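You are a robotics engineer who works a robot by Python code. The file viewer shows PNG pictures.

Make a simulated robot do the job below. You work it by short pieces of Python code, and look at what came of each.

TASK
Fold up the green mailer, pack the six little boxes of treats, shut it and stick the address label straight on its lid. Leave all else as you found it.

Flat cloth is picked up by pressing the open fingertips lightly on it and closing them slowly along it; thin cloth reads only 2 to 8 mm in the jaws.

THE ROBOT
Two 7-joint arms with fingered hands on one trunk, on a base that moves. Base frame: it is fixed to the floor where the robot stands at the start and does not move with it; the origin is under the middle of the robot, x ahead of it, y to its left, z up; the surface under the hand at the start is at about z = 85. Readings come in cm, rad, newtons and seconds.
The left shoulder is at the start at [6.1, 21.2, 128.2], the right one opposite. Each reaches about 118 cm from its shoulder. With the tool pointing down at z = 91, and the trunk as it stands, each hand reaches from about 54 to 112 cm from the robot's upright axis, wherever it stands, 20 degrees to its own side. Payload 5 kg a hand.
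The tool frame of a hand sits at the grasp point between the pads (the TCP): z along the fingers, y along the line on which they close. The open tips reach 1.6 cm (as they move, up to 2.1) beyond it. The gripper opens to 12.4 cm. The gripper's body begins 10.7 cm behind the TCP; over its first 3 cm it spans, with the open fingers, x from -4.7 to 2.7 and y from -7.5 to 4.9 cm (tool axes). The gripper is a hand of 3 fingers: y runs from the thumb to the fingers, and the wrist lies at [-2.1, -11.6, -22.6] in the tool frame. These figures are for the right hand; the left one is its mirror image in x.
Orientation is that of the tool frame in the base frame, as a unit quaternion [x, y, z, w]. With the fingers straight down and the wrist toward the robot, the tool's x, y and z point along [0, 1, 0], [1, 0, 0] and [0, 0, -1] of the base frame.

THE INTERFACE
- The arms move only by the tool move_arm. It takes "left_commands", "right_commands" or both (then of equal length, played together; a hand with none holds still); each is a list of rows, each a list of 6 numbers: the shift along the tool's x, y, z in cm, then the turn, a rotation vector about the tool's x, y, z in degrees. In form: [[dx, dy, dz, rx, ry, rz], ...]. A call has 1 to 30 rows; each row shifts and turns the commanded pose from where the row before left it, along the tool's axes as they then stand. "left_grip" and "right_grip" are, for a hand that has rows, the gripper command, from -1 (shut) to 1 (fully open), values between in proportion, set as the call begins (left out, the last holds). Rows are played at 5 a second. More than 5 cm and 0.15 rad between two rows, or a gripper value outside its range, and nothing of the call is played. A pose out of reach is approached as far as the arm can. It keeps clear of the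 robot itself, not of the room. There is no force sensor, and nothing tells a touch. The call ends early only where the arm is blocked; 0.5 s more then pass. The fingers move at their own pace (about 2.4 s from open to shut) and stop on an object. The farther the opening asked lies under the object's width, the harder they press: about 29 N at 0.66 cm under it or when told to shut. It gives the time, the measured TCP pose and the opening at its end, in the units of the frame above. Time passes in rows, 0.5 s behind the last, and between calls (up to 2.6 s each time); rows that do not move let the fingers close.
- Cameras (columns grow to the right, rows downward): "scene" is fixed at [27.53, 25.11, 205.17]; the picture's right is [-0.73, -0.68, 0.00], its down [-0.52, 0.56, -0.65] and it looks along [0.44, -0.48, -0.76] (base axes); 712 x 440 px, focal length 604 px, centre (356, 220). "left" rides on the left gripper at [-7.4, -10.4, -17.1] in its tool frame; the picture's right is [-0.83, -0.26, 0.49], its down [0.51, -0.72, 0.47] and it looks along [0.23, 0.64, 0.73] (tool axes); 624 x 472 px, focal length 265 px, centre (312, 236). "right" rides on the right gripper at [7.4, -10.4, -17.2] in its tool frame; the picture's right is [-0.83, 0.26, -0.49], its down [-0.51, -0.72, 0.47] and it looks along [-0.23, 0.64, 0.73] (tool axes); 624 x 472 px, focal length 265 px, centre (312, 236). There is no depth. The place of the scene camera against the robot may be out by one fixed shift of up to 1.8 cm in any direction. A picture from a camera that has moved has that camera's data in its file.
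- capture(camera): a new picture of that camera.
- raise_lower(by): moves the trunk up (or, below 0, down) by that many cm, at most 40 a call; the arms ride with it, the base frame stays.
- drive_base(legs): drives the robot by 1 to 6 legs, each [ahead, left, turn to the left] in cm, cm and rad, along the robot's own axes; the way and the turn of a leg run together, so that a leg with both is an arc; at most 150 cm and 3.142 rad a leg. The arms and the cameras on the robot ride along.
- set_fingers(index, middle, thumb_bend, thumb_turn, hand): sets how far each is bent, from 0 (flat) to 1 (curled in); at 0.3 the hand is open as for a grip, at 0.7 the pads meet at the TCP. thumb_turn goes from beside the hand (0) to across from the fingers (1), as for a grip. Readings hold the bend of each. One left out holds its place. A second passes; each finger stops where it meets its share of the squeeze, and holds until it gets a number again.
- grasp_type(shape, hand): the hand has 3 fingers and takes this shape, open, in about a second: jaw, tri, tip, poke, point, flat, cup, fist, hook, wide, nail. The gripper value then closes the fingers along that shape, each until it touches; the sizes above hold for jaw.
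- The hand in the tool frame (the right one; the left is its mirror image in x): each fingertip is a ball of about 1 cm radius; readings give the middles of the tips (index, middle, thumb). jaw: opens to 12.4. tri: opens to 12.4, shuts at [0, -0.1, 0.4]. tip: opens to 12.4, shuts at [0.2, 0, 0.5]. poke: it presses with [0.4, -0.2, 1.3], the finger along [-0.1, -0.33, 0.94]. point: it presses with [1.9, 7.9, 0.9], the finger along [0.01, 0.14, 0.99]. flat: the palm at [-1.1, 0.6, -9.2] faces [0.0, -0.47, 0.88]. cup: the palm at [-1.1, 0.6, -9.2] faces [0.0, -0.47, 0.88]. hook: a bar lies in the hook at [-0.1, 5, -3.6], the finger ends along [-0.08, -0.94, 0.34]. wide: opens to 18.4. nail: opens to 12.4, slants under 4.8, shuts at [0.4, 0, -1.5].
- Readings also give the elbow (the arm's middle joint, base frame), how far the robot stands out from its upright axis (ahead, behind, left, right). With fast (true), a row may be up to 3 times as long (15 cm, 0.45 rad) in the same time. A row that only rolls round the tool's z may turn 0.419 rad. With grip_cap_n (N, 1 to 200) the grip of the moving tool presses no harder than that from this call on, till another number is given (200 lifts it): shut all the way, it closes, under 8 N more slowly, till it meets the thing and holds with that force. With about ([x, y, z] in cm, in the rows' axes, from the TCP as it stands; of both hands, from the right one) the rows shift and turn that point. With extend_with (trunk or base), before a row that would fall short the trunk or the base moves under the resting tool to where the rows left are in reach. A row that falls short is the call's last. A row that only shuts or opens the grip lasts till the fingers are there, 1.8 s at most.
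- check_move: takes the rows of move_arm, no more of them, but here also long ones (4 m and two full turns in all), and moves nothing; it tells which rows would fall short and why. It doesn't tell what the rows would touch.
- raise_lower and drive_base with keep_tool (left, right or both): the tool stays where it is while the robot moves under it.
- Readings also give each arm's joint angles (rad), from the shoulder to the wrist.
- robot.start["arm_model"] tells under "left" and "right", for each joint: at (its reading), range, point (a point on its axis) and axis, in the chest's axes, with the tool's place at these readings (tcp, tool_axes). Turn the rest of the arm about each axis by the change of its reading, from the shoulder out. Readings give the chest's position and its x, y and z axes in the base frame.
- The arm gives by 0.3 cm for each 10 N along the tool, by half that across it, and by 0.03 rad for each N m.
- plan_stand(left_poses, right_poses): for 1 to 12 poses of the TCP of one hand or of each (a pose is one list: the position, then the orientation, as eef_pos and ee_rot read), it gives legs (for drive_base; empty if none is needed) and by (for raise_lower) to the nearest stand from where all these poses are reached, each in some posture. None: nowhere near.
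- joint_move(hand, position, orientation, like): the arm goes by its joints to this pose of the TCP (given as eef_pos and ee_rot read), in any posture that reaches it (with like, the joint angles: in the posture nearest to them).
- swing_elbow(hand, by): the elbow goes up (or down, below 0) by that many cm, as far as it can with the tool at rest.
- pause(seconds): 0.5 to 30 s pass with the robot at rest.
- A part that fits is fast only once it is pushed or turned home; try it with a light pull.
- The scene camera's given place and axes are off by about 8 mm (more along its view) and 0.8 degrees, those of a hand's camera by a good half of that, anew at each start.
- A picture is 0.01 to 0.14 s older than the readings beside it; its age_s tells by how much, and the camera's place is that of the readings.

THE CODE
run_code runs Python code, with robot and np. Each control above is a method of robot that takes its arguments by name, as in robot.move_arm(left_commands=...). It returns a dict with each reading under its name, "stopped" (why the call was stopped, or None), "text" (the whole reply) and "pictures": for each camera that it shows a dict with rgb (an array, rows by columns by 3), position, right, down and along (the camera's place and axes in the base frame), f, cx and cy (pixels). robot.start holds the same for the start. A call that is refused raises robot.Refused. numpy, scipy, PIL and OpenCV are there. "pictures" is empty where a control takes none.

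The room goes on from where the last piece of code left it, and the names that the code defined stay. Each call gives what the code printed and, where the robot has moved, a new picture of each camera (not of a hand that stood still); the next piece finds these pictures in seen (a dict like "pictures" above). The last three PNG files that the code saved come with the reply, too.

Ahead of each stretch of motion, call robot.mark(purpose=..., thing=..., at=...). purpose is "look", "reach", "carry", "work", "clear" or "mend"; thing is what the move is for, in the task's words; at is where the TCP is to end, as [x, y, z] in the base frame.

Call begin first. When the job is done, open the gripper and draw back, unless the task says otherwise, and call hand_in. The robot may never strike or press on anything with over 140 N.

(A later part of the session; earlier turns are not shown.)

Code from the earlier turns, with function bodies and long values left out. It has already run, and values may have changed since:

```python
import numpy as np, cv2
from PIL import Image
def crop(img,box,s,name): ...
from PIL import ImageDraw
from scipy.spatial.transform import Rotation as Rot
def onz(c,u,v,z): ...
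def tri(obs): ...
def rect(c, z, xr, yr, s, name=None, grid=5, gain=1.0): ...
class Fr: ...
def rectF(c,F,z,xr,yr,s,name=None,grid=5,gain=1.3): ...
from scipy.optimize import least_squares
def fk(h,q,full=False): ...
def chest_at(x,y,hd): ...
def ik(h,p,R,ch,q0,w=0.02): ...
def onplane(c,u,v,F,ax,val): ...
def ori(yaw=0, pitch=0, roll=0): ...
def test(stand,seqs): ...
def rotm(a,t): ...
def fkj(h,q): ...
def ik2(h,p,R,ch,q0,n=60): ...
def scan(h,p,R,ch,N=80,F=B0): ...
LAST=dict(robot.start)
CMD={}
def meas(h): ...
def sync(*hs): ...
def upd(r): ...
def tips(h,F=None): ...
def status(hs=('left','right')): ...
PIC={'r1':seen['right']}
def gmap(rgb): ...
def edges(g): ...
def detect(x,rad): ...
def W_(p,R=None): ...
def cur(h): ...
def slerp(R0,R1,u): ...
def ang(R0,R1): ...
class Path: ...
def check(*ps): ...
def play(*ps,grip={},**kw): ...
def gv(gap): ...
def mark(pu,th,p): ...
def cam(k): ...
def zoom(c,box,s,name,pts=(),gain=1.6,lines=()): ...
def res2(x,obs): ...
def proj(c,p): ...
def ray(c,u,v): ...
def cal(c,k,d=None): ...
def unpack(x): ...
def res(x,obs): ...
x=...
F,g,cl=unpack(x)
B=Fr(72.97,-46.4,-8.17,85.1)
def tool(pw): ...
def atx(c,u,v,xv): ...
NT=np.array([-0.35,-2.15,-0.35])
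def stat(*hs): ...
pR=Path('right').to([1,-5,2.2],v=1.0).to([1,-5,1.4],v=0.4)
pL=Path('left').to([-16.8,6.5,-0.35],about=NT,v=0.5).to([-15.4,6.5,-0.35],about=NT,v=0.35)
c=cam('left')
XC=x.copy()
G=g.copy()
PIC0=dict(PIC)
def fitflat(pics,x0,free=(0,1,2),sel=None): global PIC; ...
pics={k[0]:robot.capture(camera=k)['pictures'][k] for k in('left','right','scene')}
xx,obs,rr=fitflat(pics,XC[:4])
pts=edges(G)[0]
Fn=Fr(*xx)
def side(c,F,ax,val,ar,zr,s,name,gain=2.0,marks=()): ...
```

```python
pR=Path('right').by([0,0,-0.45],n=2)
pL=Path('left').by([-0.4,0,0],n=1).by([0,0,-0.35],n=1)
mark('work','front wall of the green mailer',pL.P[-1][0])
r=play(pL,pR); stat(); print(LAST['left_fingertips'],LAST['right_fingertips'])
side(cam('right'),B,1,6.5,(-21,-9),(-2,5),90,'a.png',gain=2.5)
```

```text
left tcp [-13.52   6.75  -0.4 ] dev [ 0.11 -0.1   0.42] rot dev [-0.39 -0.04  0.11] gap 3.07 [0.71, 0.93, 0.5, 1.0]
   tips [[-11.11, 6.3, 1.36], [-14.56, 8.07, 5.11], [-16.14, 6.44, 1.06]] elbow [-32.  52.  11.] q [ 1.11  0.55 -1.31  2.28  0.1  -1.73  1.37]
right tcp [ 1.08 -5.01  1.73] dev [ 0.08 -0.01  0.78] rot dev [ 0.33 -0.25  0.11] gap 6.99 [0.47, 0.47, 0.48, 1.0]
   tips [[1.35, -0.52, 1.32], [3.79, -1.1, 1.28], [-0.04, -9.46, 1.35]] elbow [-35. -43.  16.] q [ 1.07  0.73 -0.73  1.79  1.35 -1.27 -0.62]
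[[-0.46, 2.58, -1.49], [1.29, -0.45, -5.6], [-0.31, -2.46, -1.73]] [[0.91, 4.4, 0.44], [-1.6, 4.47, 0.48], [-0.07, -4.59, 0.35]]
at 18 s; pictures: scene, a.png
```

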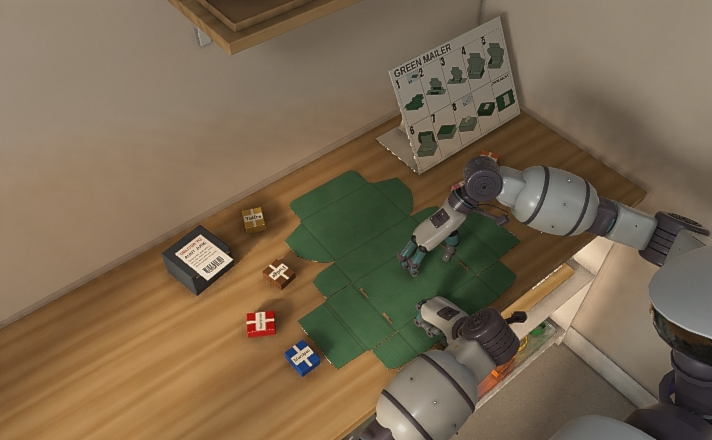

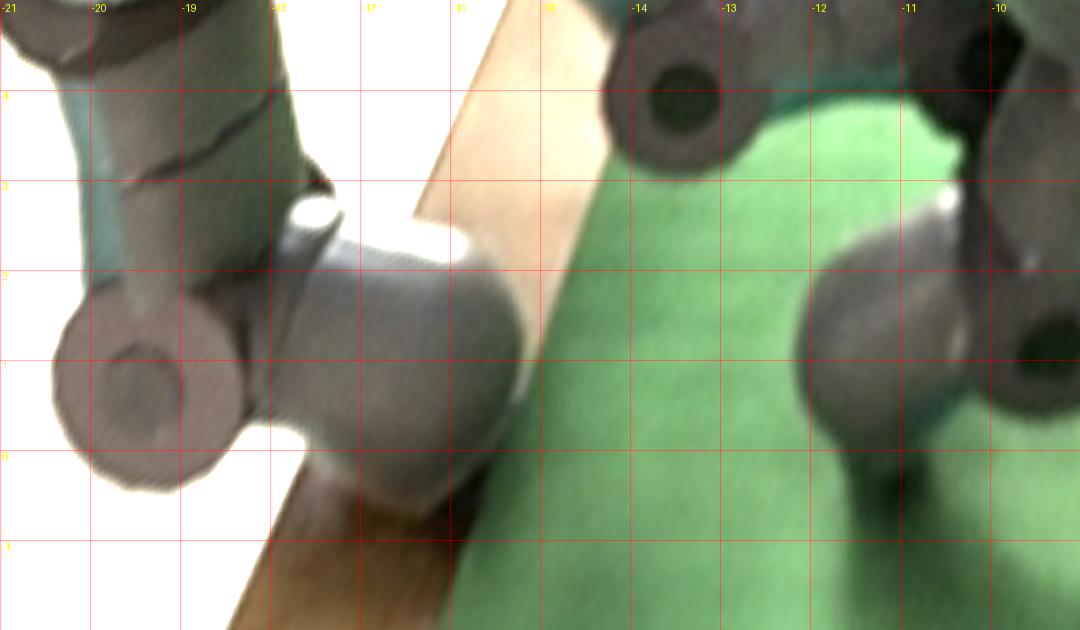

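```python
pL=Path('left').by([0.6,0,0.15],n=2)
p0=pL.P[-1][0].copy()
for a in (4,8,12,16):
    t=np.radians(a); pL.to(p0+[7.7*(1-np.cos(t))+0.05,0,7.7*np.sin(t)+0.1],n=1)
mark('work','front wall of the green mailer',pL.P[-1][0])
r=play(pL); stat(); print(LAST['left_fingertips'])
side(cam('right'),B,1,6.5,(-21,-9),(-2,5),90,'a.png',gain=2.5)
```

```text
left tcp [-12.66   6.72   1.61] dev [ 0.01 -0.13  0.06] rot dev [-0.23  0.13  0.03] gap 3.05 [0.71, 0.93, 0.5, 1.0]
   tips [[-10.32, 6.31, 3.33], [-13.68, 8.03, 7.13], [-15.43, 6.49, 3.01]] elbow [-31.  52.  12.] q [ 1.15  0.55 -1.28  2.29  0.15 -1.76  1.35]
right tcp [ 1.1  -5.06  1.74] dev [ 0.1  -0.06  0.79] rot dev [ 0.11 -0.12  0.11] gap 6.98 [0.48, 0.48, 0.47, 1.0]
   tips [[1.49, -0.6, 1.27], [3.75, -1.23, 1.3], [-0.06, -9.47, 1.36]] elbow [-35. -43.  16.] q [ 1.08  0.73 -0.73  1.79  1.34 -1.27 -0.62]
[[-0.42, 2.51, -1.47], [1.29, -0.45, -5.6], [-0.23, -2.61, -1.67]]
at 19 s; pictures: scene, left, a.png
```

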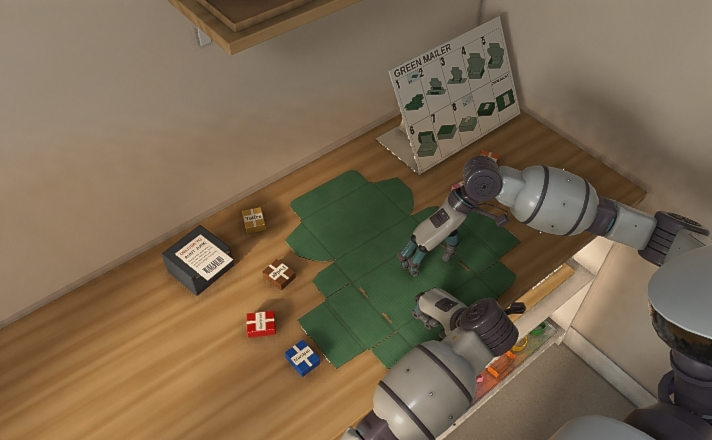

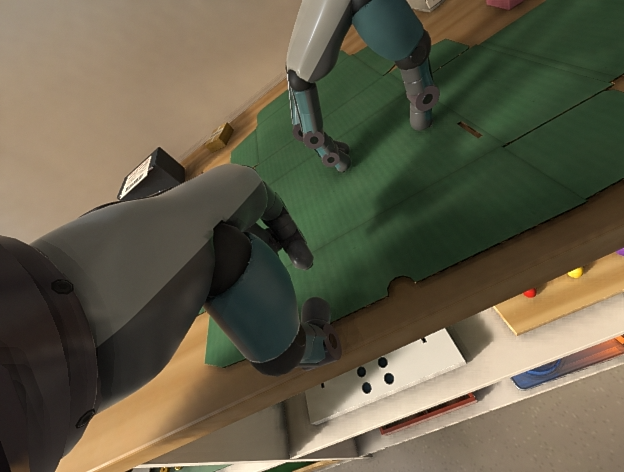

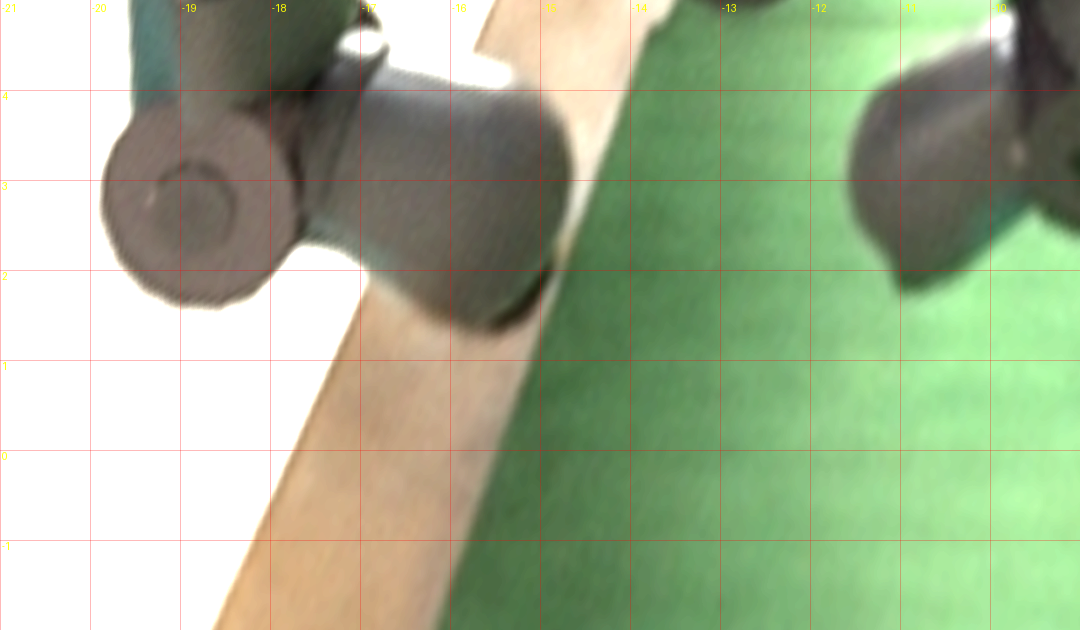

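```python
pics={k[0]:robot.capture(camera=k)['pictures'][k] for k in('left','right','scene')}
xx,obs,rr=fitflat(pics,xx); M=Fr(xx[0],xx[1],xx[2],85.1); print('M in B',B.l(M.o),M.yaw-B.yaw,'robot',B.l([*LAST['robot x, y, heading'][:2],85]))
rectF(cal(pics['l'],'left'),B,0,(-24,-10),(-25,10),36,'a.png',grid=1,gain=2)
pR=Path('right'); p0,R0=pR.P[0]
pR.to(p0+[-3.6,0,0.2],Rot.from_euler('z',1.2,degrees=True).as_matrix()@R0,n=6)
pL=Path('left').to([-22.5,6.5,2.0],ori(-40,28),about=(-0.3,-3.3,-1.5),n=7,via=[[-19,6.5,4.5]])
check(pL,pR)
mark('mend','green mailer: slide it over the table edge',pR.P[-1][0])
r=play(pL,pR,grip={'left':gv(4.5)}); stat(); print(LAST['left_fingertips'])
pics={k[0]:robot.capture(camera=k)['pictures'][k] for k in('left','right','scene')}
o=B.w(B.l(M.o)+[-3.5,0,0]); xx,obs,rr=fitflat(pics,[o[0],o[1],-8.3,85.43]); M=Fr(xx[0],xx[1],xx[2],85.1); print('M in B',B.l(M.o),M.yaw-B.yaw)
```

```text
171 [ 73.49 -46.43  -9.68  85.43] 0.4791853129298015
M in B [0.52 0.05 0.  ] -1.5136797056161395 robot [-66.05   8.74  -0.1 ]
7 rows; every row is in reach
left fingertips at the last pose, as now bent (base frame): [[55.0, -40.7, 89.9], [53.3, -36.2, 92.1], [52.0, -37.2, 87.6]]
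right fingertips at the last pose, as now bent (base frame): [[70.6, -46.7, 85.7], [72.8, -47.6, 85.7], [68.0, -55.3, 85.8]]
left tcp [-19.4    4.4    2.19] dev [ 0.13 -0.01 -0.03] rot dev [-0.01 -0.23  0.01] gap 4.42 [0.65, 0.93, 0.47, 1.0]
   tips [[-17.89, 2.82, 4.92], [-20.91, 7.33, 6.92], [-22.45, 6.66, 2.09]] elbow [-38.  63.  18.] q [ 1.11  0.85 -1.49  2.44 -0.22 -0.95  1.16]
right tcp [-2.48 -5.23  1.74] dev [ 0.12 -0.23  0.59] rot dev [-0.02 -0.46  0.19] gap 7.03 [0.48, 0.47, 0.47, 0.99]
   tips [[-2.34, -0.78, 1.23], [0.01, -1.17, 1.27], [-3.54, -9.66, 1.36]] elbow [-37. -44.  16.] q [ 1.03  0.78 -0.72  1.88  1.34 -1.26 -0.59]
[[-0.23, 3.21, -1.38], [1.29, -0.45, -5.6], [-0.23, -3.39, -1.7]]
213 [ 73.47 -46.45  -9.82  85.43] 0.8030271344789749
M in B [0.5  0.03 0.  ] -1.6542316417486056
at 21 s; pictures: scene, right, left, a.png
```

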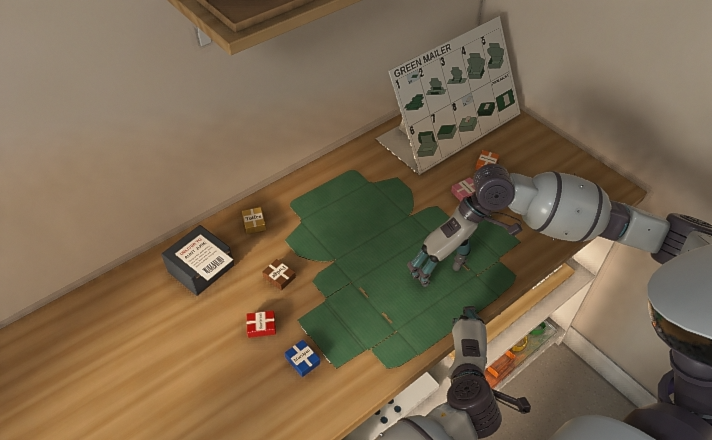

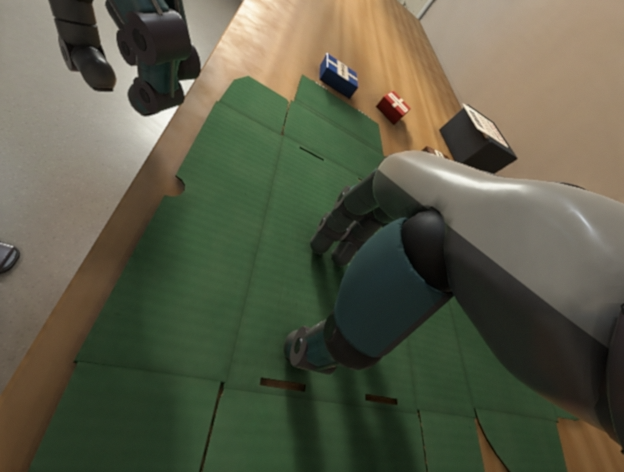

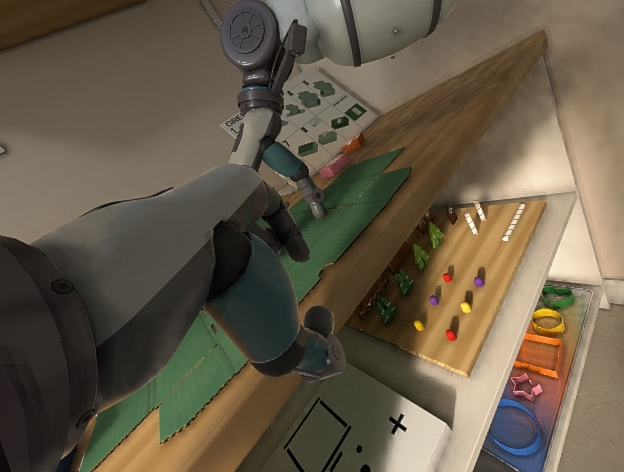

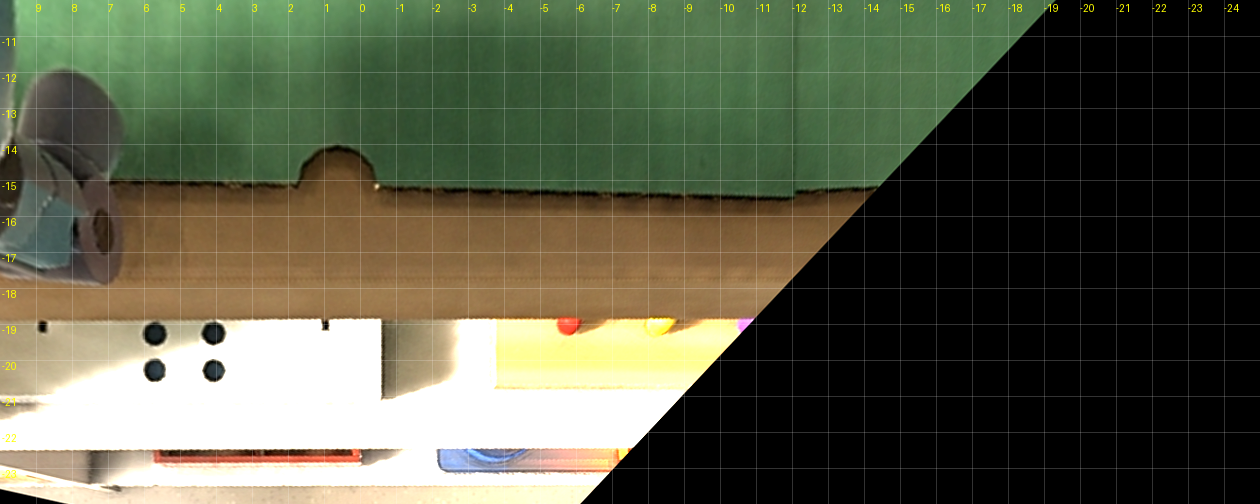

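```python
def toolpose_from_cam(c,h):
    sx=-1 if h=='left' else 1
    c0=robot.start['pictures'][h]; p0=np.array(robot.start[h+'_eef_pos']); R0=Rot.from_quat(robot.start[h+'_ee_rot']).as_matrix()
    M0=np.stack([c0['right'],c0['down'],c0['along']],1); Mt=R0.T@M0; pt=R0.T@(c0['position']-p0)
    R=np.stack([c['right'],c['down'],c['along']],1)@Mt.T; return c['position']-R@pt,R
def toolside(c,p,R,xv,yr,zr,s,gain=2.0):
    ys=np.arange(yr[0],yr[1],1/s); zs=np.arange(zr[0],zr[1],1/s); Y,Z=np.meshgrid(ys,zs)
    uv=proj(c,np.stack([np.full_like(Y,xv),Y,Z],-1)@R.T+p).astype(np.float32)
    im=Image.fromarray(np.clip(cv2.remap(c['rgb'],uv[...,0]-.5,uv[...,1]-.5,cv2.INTER_CUBIC)*gain,0,255).astype(np.uint8)); d=ImageDraw.Draw(im,'RGBA')
    for t in range(int(yr[0]),int(yr[1]),2): d.line([((t-yr[0])*s,0),((t-yr[0])*s,im.height)],fill=(255,0,0,70)); d.text(((t-yr[0])*s+2,2),'%g'%t,fill=(255,255,0,255))
    for t in range(int(zr[0]),int(zr[1]),2): d.line([(0,(t-zr[0])*s),(im.width,(t-zr[0])*s)],fill=(255,0,0,70)); d.text((2,(t-zr[0])*s),'%g'%t,fill=(255,255,0,255))
    return im
p,R=toolpose_from_cam(PIC0['r3'],'right'); toolside(cal(PIC0['l3'],'left'),p,R,1.2,(-10,10),(-14,4),50).save('a.png')
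p,R=toolpose_from_cam(PIC0['r2'],'right'); toolside(cal(PIC0['l2'],'left'),p,R,1.2,(-10,12),(-14,4),45).save('b.png')
p,R=toolpose_from_cam(robot.start['pictures']['right'],'right'); toolside(cal(PIC0['s0'],'scene'),p,R,0.5,(-20,12),(-28,4),28).save('c.png')
```

```text
at 21 s; pictures: a.png, b.png, c.png
```

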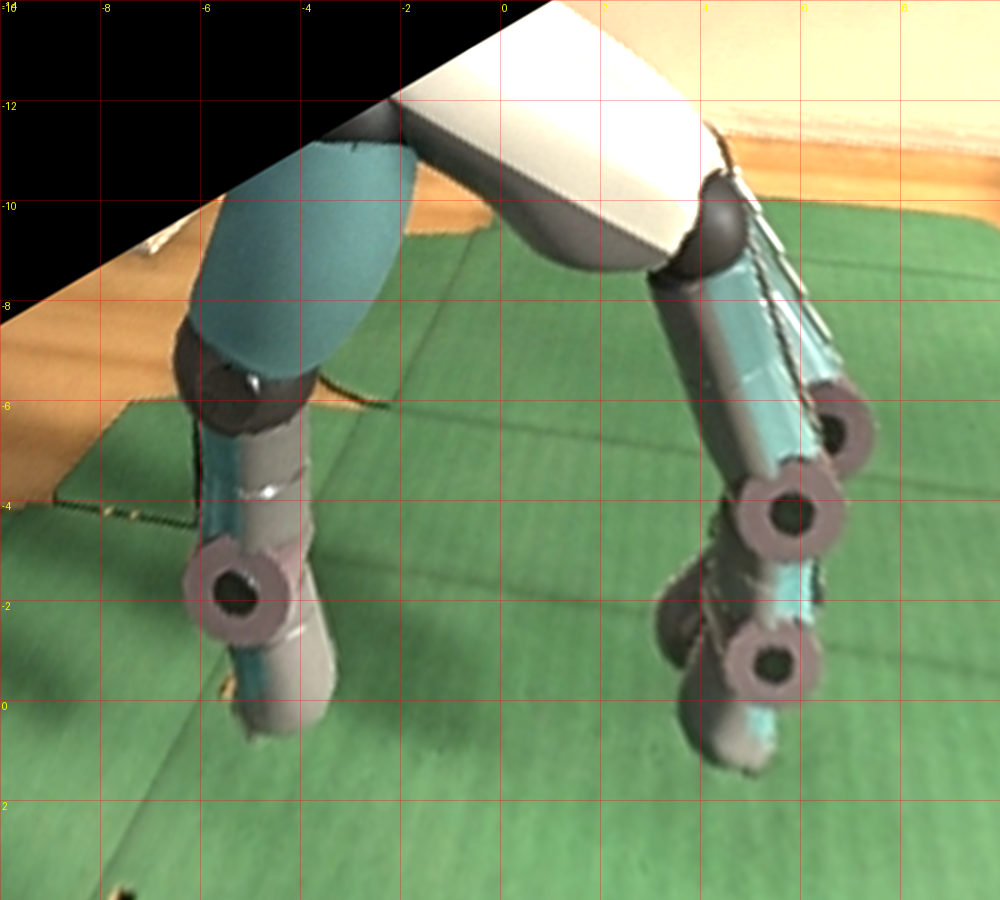

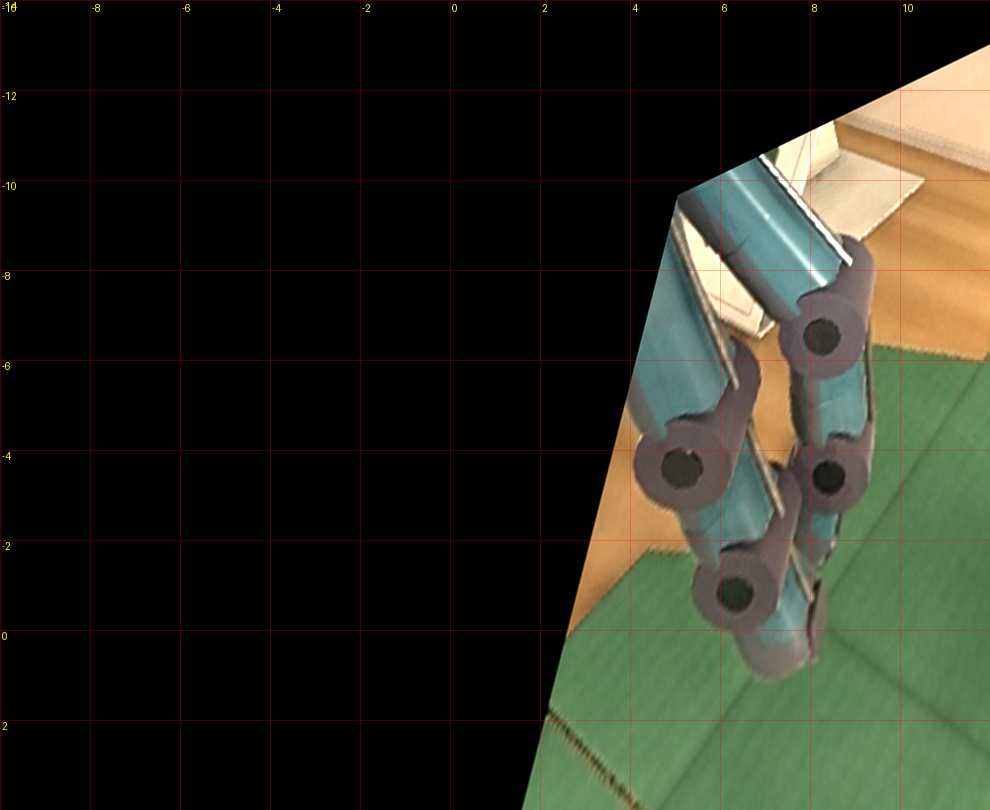

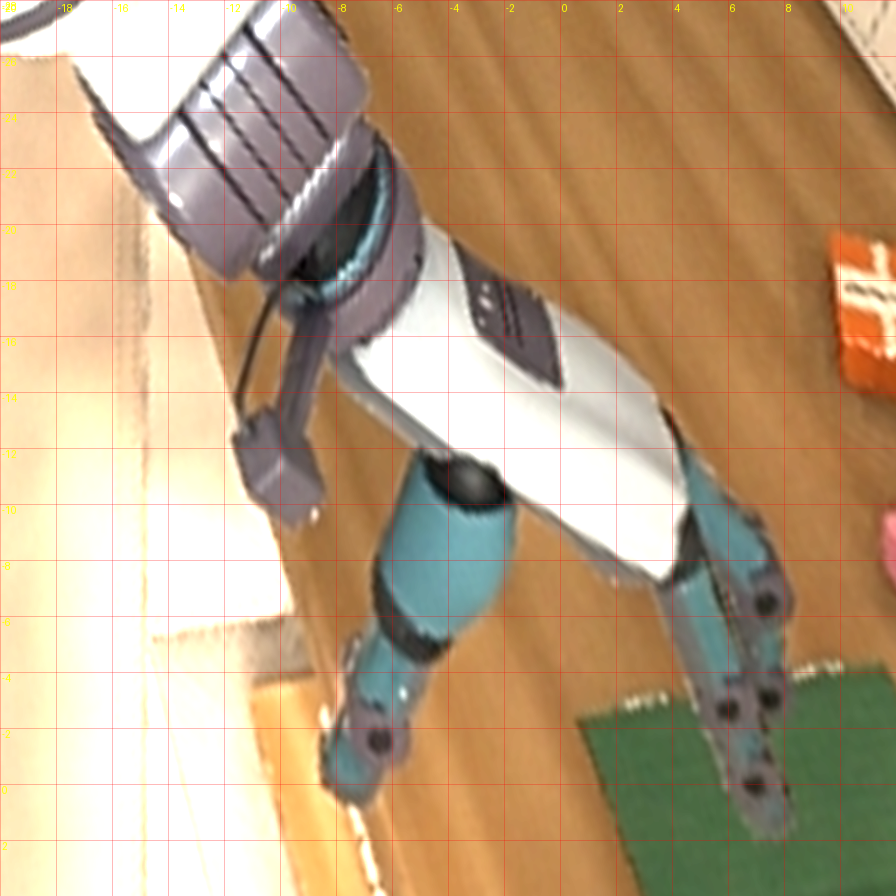

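```python
def m2b(p): return B.l(M.w(p))
def Rz(a): return Rot.from_euler('z',a,degrees=True).as_matrix()
Rh=ori(75,1.2)
pR=Path('right').to([1.5,-4.5,1.9],Rh,via=[[-2.5,-5,3.6],[1.5,-4.5,3.6]],n=6).to([1.5,-4.5,1.15],n=2).wait(1)
pR.to([-1.6,-4.5,1.15],Rz(1.6)@Rh,n=6)
mark('mend','green mailer: slide it over the table edge',pR.P[-1][0])
r=play(pR,grip={'right':1}); stat('right')
pics={k[0]:robot.capture(camera=k)['pictures'][k] for k in('left','right','scene')}
for dx in(0,-3):
    o=B.w([0.5+dx,0,0]); xx,obs,rr=fitflat({'s':pics['s']},[o[0],o[1],-9,85.43]); print(B.l([*xx[:2],85.1]),xx[2]-B.yaw)
```

```text
right tcp [-1.35 -4.71  1.63] dev [ 0.25 -0.21  0.48] rot dev [ 0.17 -0.58 -0.11] gap 11.62 [0.3, 0.3, 0.35, 0.98]
   tips [[-0.56, 2.38, 1.45], [1.99, 2.01, 1.3], [-2.94, -11.48, 1.19]] elbow [-37. -44.  15.] q [ 1.03  0.76 -0.71  1.85  1.35 -1.25 -0.62]
116 [ 73.26 -46.42 -10.09  85.43] 0.15477466402683487
[0.29 0.02 0.  ] -1.9208636133623536
numpy/_core/_methods.py:222: RuntimeWarning: Degrees of freedom <= 0 for slice
  ret = _var(a, axis=axis, dtype=dtype, out=out, ddof=ddof,
numpy/_core/_methods.py:180: RuntimeWarning: invalid value encountered in divide
  arrmean = um.true_divide(arrmean, div, out=arrmean,
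numpy/_core/_methods.py:214: RuntimeWarning: invalid value encountered in scalar divide
  ret = ret.dtype.type(ret / rcount)
0 [250.92 -74.41 -10.83  85.43] nan
[180.12  -2.44   0.  ] -2.65608105988594
at 27 s; pictures: scene, right
```

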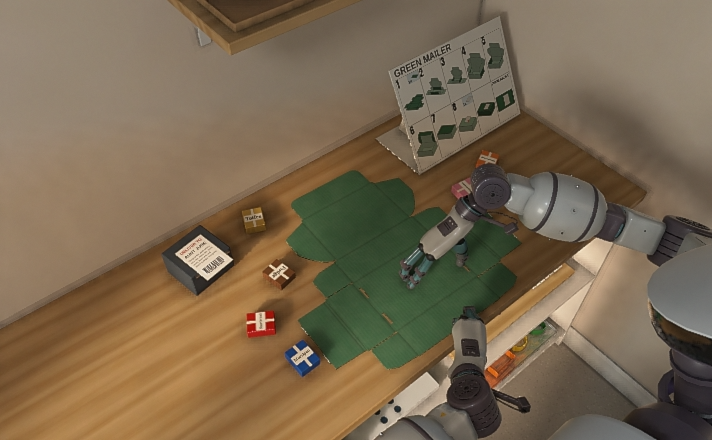

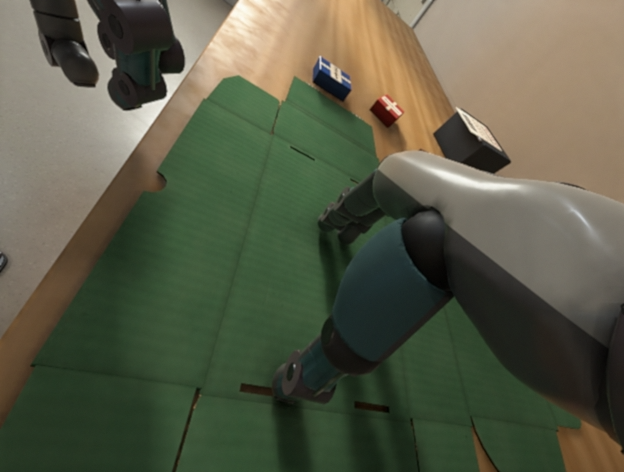

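```python
cl_=cam('left'); cr_=cam('right')
xx,obs,rr=fitflat({'s':pics['s']},[73.26,-46.42,-10.09,85.43]); M=Fr(xx[0],xx[1],xx[2],85.1)
side(cl_,M,0,-15.9,(-6,6),(-2.5,2.5),110,'a.png',gain=2.2) if False else None
def sideX(c,F,val,ar,zr,s,name,gain=2): side(c,F,0,val,ar,zr,s,name,gain)
sideX(cl_,M,-15.9,(-12,4),(-2,2.5),85,'a.png',2.2)
zoom(cl_,(70,290,270,460),6,'b.png',gain=1.8)
zoom(cr_,(20,0,200,130),7,'c.png',gain=2.2)
print(M.l(cl_['position']))
```

```text
116 [ 73.26 -46.42 -10.09  85.43] 0.15477226271525957
[-38.56   9.19  13.26]
at 29 s; pictures: a.png, b.png, c.png
```

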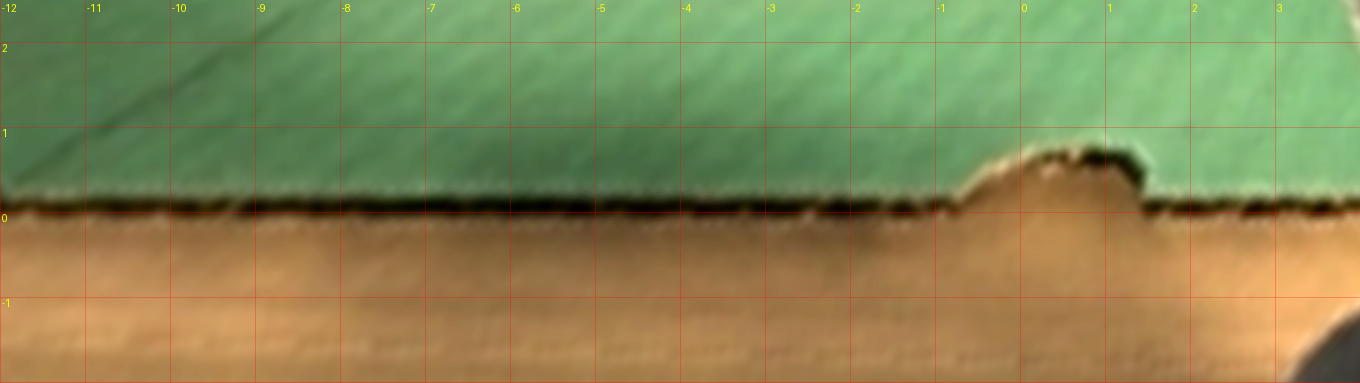

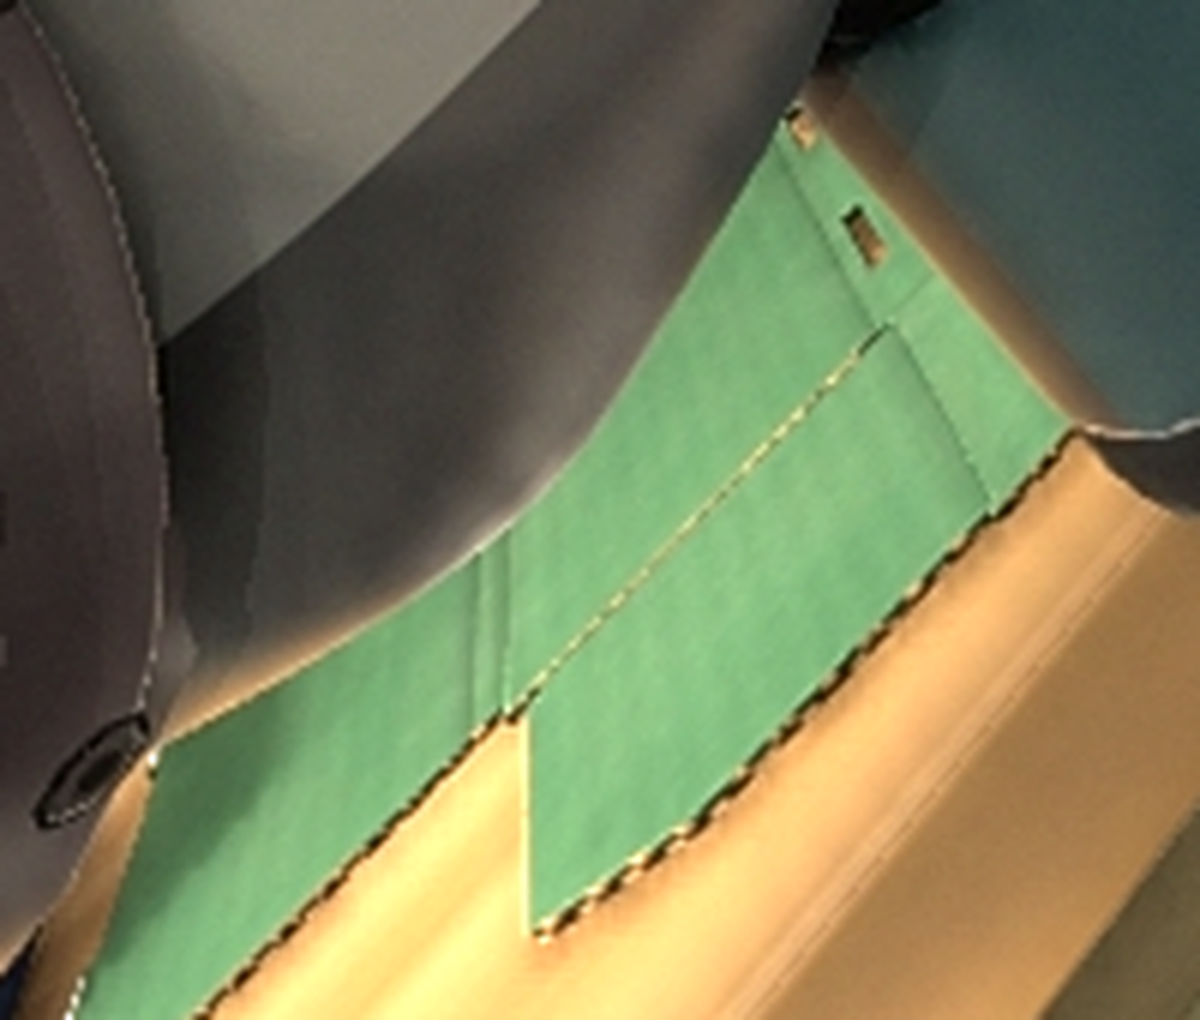

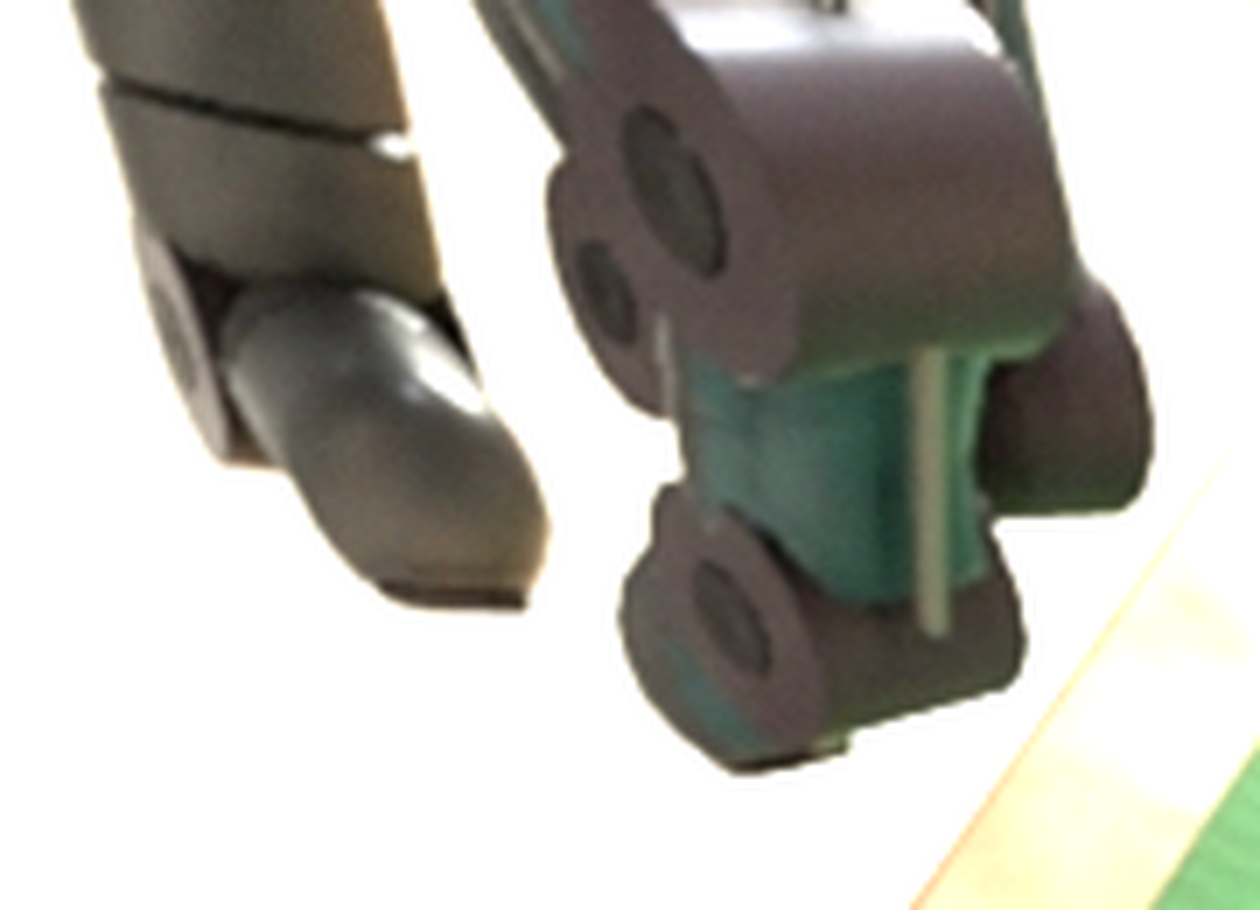

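```python
def cam_in_tool(c,p,R,shift=(0,0,0)):
    o=dict(c); o['position']=(c['position']-p)@R+np.array(shift)
    for k in('right','down','along'): o[k]=c[k]@R
    return o
p1,R1=toolpose_from_cam(PIC0['l3'],'left'); c1=cam_in_tool(cal(PIC0['r3'],'right'),p1,R1,-np.array([-0.28,-2.6,-1.7]))
p2,R2=meas('left'); c2=cam_in_tool(cr_,p2,R2,-np.array([-0.23,-3.39,-1.7]))
zoom(cal(PIC0['r3'],'right'),(90,35,130,75),25,'a.png',gain=2.6)
zoom(cr_,(60,55,105,95),25,'b.png',gain=2.6)
print(c1['position'],c2['position'],proj(c1,[0,0,0]),proj(c2,[0,0,0]))
```

```text
[-20.34   8.79 -14.  ] [-8.91 26.59 -4.38] [108.14  45.56] [84.4  69.01]
at 29 s; pictures: a.png, b.png
```

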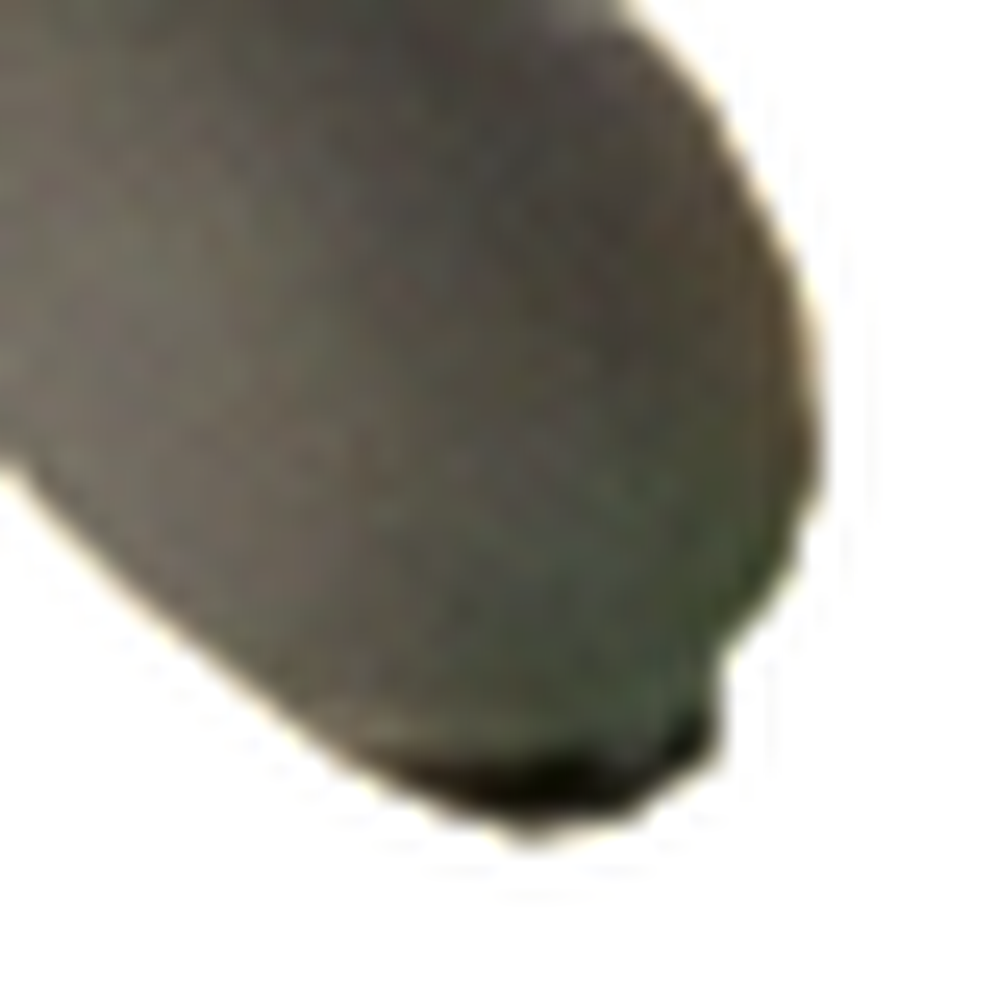

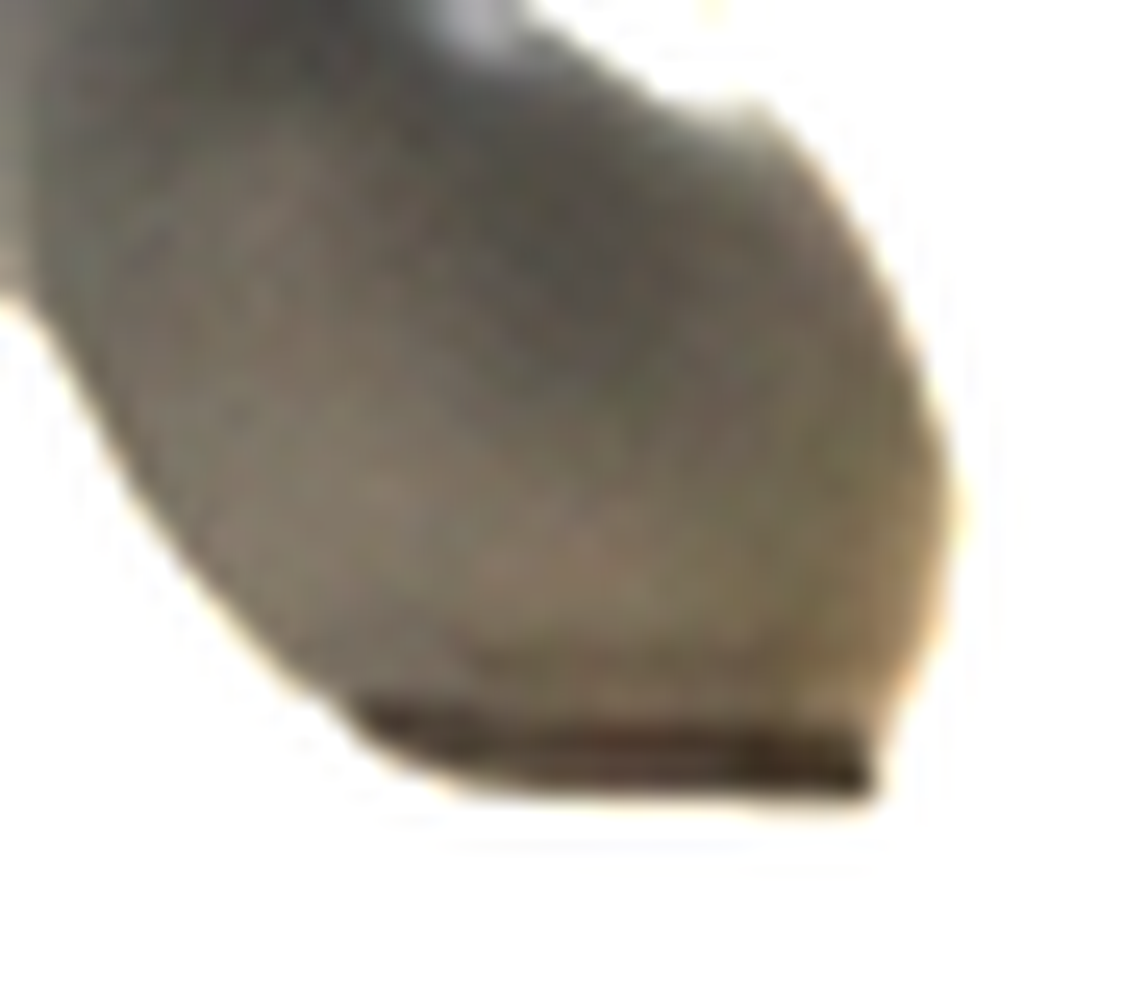

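```python
a1=[(90+535/25,35+835/25),(90+722/25,35+755/25)]; a2=[(60+470/25,55+790/25),(60+875/25,55+805/25)]
cen=tri([(c1,90+490/25,35+400/25),(c2,60+600/25,55+400/25)]); print('centre',cen)
Q=[]
for u,v in zip(a1,a2):
    q,e=tri([(c1,*u),(c2,*v)]); Q.append(q); print(q,q-cen[0],e)
d=Q[1]-Q[0]; print(d,np.linalg.norm(d))
n1=np.cross(ray(c1,*a1[0]),ray(c1,*a1[1])); n2=np.cross(ray(c2,*a2[0]),ray(c2,*a2[1])); d=np.cross(n1,n2); print(d/np.linalg.norm(d))
```

```text
centre (array([-0.15,  0.15,  0.15]), [array([ 0.3, -1. ]), array([-0.4,  0.8])])
[-0.81  0.44  1.02] [-0.66  0.29  0.86] [array([-0.1,  0.4]), array([ 0.2, -0.4])]
[0.11 0.56 1.1 ] [0.26 0.41 0.94] [array([ 0.1, -0.6]), array([-0.2,  0.4])]
[0.91 0.12 0.08] 0.9254906345022289
[0.97 0.26 0.  ]
at 29 s; pictures: none, as the robot has not moved
```

```python
mark('reach','far edge of the green mailer',[36,0,2])
upd(robot.grasp_type(shape='hook',hand='left')); print(LAST['left_fingertips'],LAST['left_bend'])
HK=np.array(LAST['left_fingertips'])[:2].mean(0); print(HK)
RL=ori(0,12)
pL=Path('left').to([41.3,-0.3,2.6],RL,about=HK,via=[[-17,16,14],[5,22,20],[40,2,12]],v=4.2)
TH=np.array([0.07,-7.16,0.25])
pR=Path('right').by([0,0,1.3],n=2).wait(8).to([-11.4,-9.7,2.2],ori(60,1.2),about=TH,n=6)
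check(pL,pR)
```

```text
[[-1.21, 4.48, -1.69], [1.45, 4.71, -1.15], [-6.32, 6.07, -5.24]] [0.55, 0.52, 0.77, 0.16]
[ 0.12  4.6  -1.42]
18 rows; every row is in reach
left fingertips at the last pose, as now bent (base frame): [[113.2, -53.9, 88.2], [114.1, -51.3, 87.6], [113.4, -59.0, 91.7]]
right fingertips at the last pose, as now bent (base frame): [[68.5, -42.8, 87.4], [70.5, -44.2, 87.3], [60.5, -54.2, 87.3]]
at 32 s; pictures: scene, left
```

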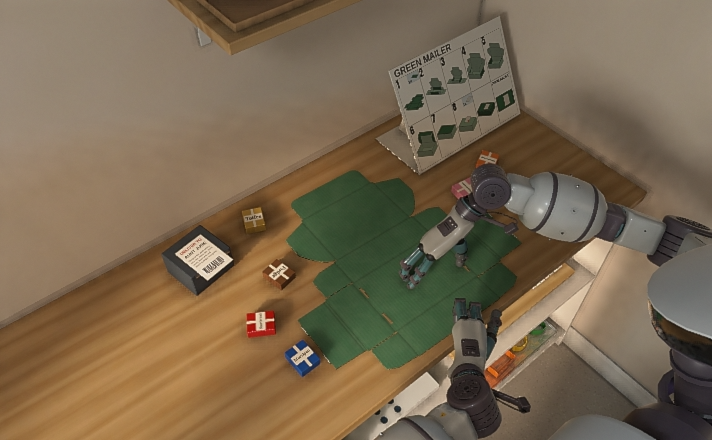

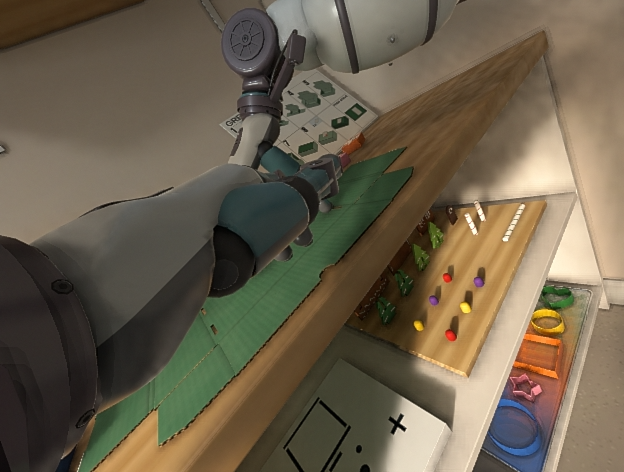

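```python
HKI,HKM=np.array(LAST['left_fingertips'])[:2]
def align(R,a,b):
    v=R@a; v=v/np.linalg.norm(v); b=np.array(b,float); ax=np.cross(v,b); s=np.linalg.norm(ax)
    return Rot.from_rotvec(ax/s*np.arctan2(s,v@b)).as_matrix()@R
RL=align(ori(0,10),HKM-HKI,[0,1,0]); print(RL)
pL=Path('left').to([41.0,-0.3,2.2],RL,about=HK,via=[[-17,16,14],[5,24,22],[41,1,13]],v=4.2).to([40.8,-0.3,0.7],about=HK,n=3)
pR=Path('right').by([0,0,1.3],n=2).wait(8).to([-11.4,-9.7,2.2],ori(60,1.2),about=TH,n=6)
check(pL,pR)
mark('reach','far edge of the green mailer',pL.P[-1][0])
r=play(pL,pR); stat()
```

```text
[[-0.12  0.98  0.16]
 [ 0.98  0.08  0.2 ]
 [ 0.18  0.18 -0.97]]
21 rows; left hand would fall short: row 2 (row 2: joint 4 at its end (1 is at the shoulder); short by 1.7 cm and 0.017 rad; another posture of the arm reaches the last pose; with extend_with the robot looks for a place from which the rows are in reach)
left fingertips at the last pose, as now bent (base frame): [[112.9, -53.9, 86.2], [113.5, -51.2, 86.0], [113.8, -59.5, 88.6]]
right fingertips at the last pose, as now bent (base frame): [[68.5, -42.8, 87.4], [70.5, -44.2, 87.4], [60.5, -54.3, 87.3]]
left tcp [-18.18   9.4    5.53] dev [-54.72   9.93   7.06] rot dev [-14.11 -13.08 -43.76] gap 4.01 [0.59, 0.52, 0.76, 0.14]
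   tips [[-16.53, 6.6, 9.17], [-14.44, 8.46, 8.72], [-19.38, 2.58, 12.69]] elbow [-39.  67.  21.] q [ 1.16  0.96 -1.45  2.51 -0.12 -0.98  1.18]
right tcp [-1.59 -4.62  2.32] dev [ 6.17 -1.08 -0.28] rot dev [ 0.06 -0.13 16.49] gap 11.84 [0.3, 0.3, 0.33, 0.97]
   tips [[-0.8, 2.47, 2.12], [1.61, 1.83, 1.94], [-3.31, -11.74, 1.98]] elbow [-36. -44.  16.] q [ 1.04  0.76 -0.71  1.86  1.36 -1.26 -0.61]
at 35 s; pictures: scene, right, left
```

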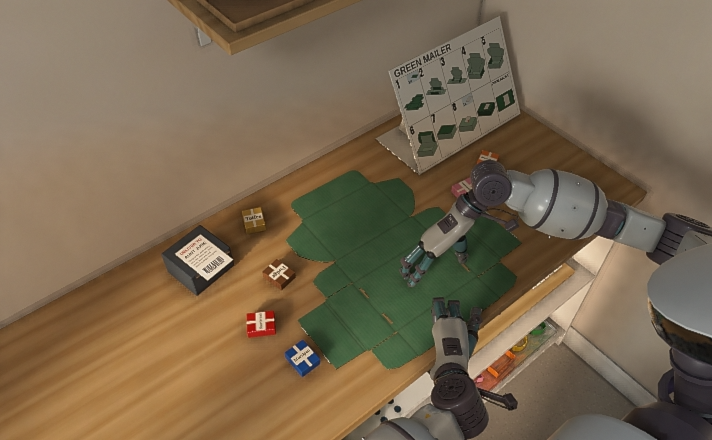

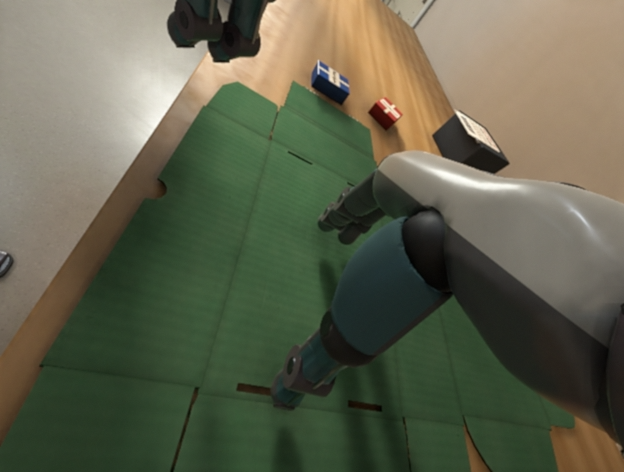

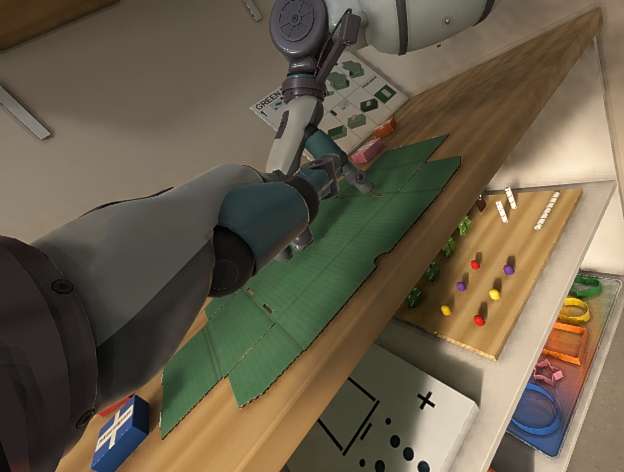

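```python
print(r['text'][:400])
sync('left'); CMD['right']=W_(*pR.P[2])
def play(*ps,grip={},force=False,**kw):
    n=max(len(p) for p in ps); rows={p.h:p.rows(n) for p in ps}
    for i in range(0,n,30):
        a={h+'_commands':rows[h][i:i+30] for h in rows}
        t=robot.check_move(**a)['text']
        if 'every row is in reach' not in t and not force: raise RuntimeError(t[:500])
        if i==0: a.update({h+'_grip':float(g) for h,g in grip.items()})
        r=upd(robot.move_arm(**a,**kw))
        for p in ps: CMD[p.h]=W_(*p.P[min(i+30,len(p))])
        if r.get('stopped') or not r['text'].startswith('clock') or any(np.linalg.norm(meas(p.h)[0]-CMD[p.h][0])>2.5 for p in ps):
            print(r['text']); status(); raise RuntimeError('ended early')
    return r
pL=Path('left').to([41.0,-0.3,2.2],RL,about=HK,via=[[0,18,16],[15,18,19],[41,1,12]],v=4.2)
pR=Path('right').wait(6).to([-11.4,-9.7,2.2],ori(60,1.2),about=TH,n=6)
r=play(pL,pR); stat()
```

```text
clock: 35.5
left_eef_pos: [56.31, -34.51, 90.63]
left_ee_rot: [0.896, 0.38, 0.091, 0.21]
left_finger_gap: 4.01
left_shape: hook
left_bend: [0.59, 0.52, 0.76, 0.14]
left_fingertips: [[-1.29, 4.29, -1.93], [1.44, 4.63, -1.25], [-6.21, 5.9, -5.08]]
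left_joint angles: [1.159, 0.96, -1.449, 2.508, -0.12, -0.984, 1.176]
left_elbow: [43.91, 25.63, 106.57]
left hand out of reach, approached as far as the 
left tcp [36.77 -0.58 -0.24] dev [ 0.02 -0.06 -0.21] rot dev [ 0.23  0.29 -0.29] gap 4.01 [0.59, 0.52, 0.76, 0.14]
   tips [[40.81, -1.89, 2.15], [40.95, 0.94, 2.05], [42.45, -7.2, 4.56]] elbow [-16.  18.  29.] q [ 1.67 -0.18 -1.41  0.43  0.44 -0.95  0.98]
right tcp [-7.72 -3.81  2.65] dev [ 0.05 -0.27  0.05] rot dev [ 0.02  0.05 -0.11] gap 11.84 [0.3, 0.3, 0.33, 0.97]
   tips [[-4.94, 2.76, 2.44], [-2.81, 1.46, 2.25], [-11.48, -10.07, 2.24]] elbow [-41. -47.  15.] q [ 0.91  0.84 -0.69  2.11  1.11 -1.18 -0.17]
at 40 s; pictures: scene, right, left
```

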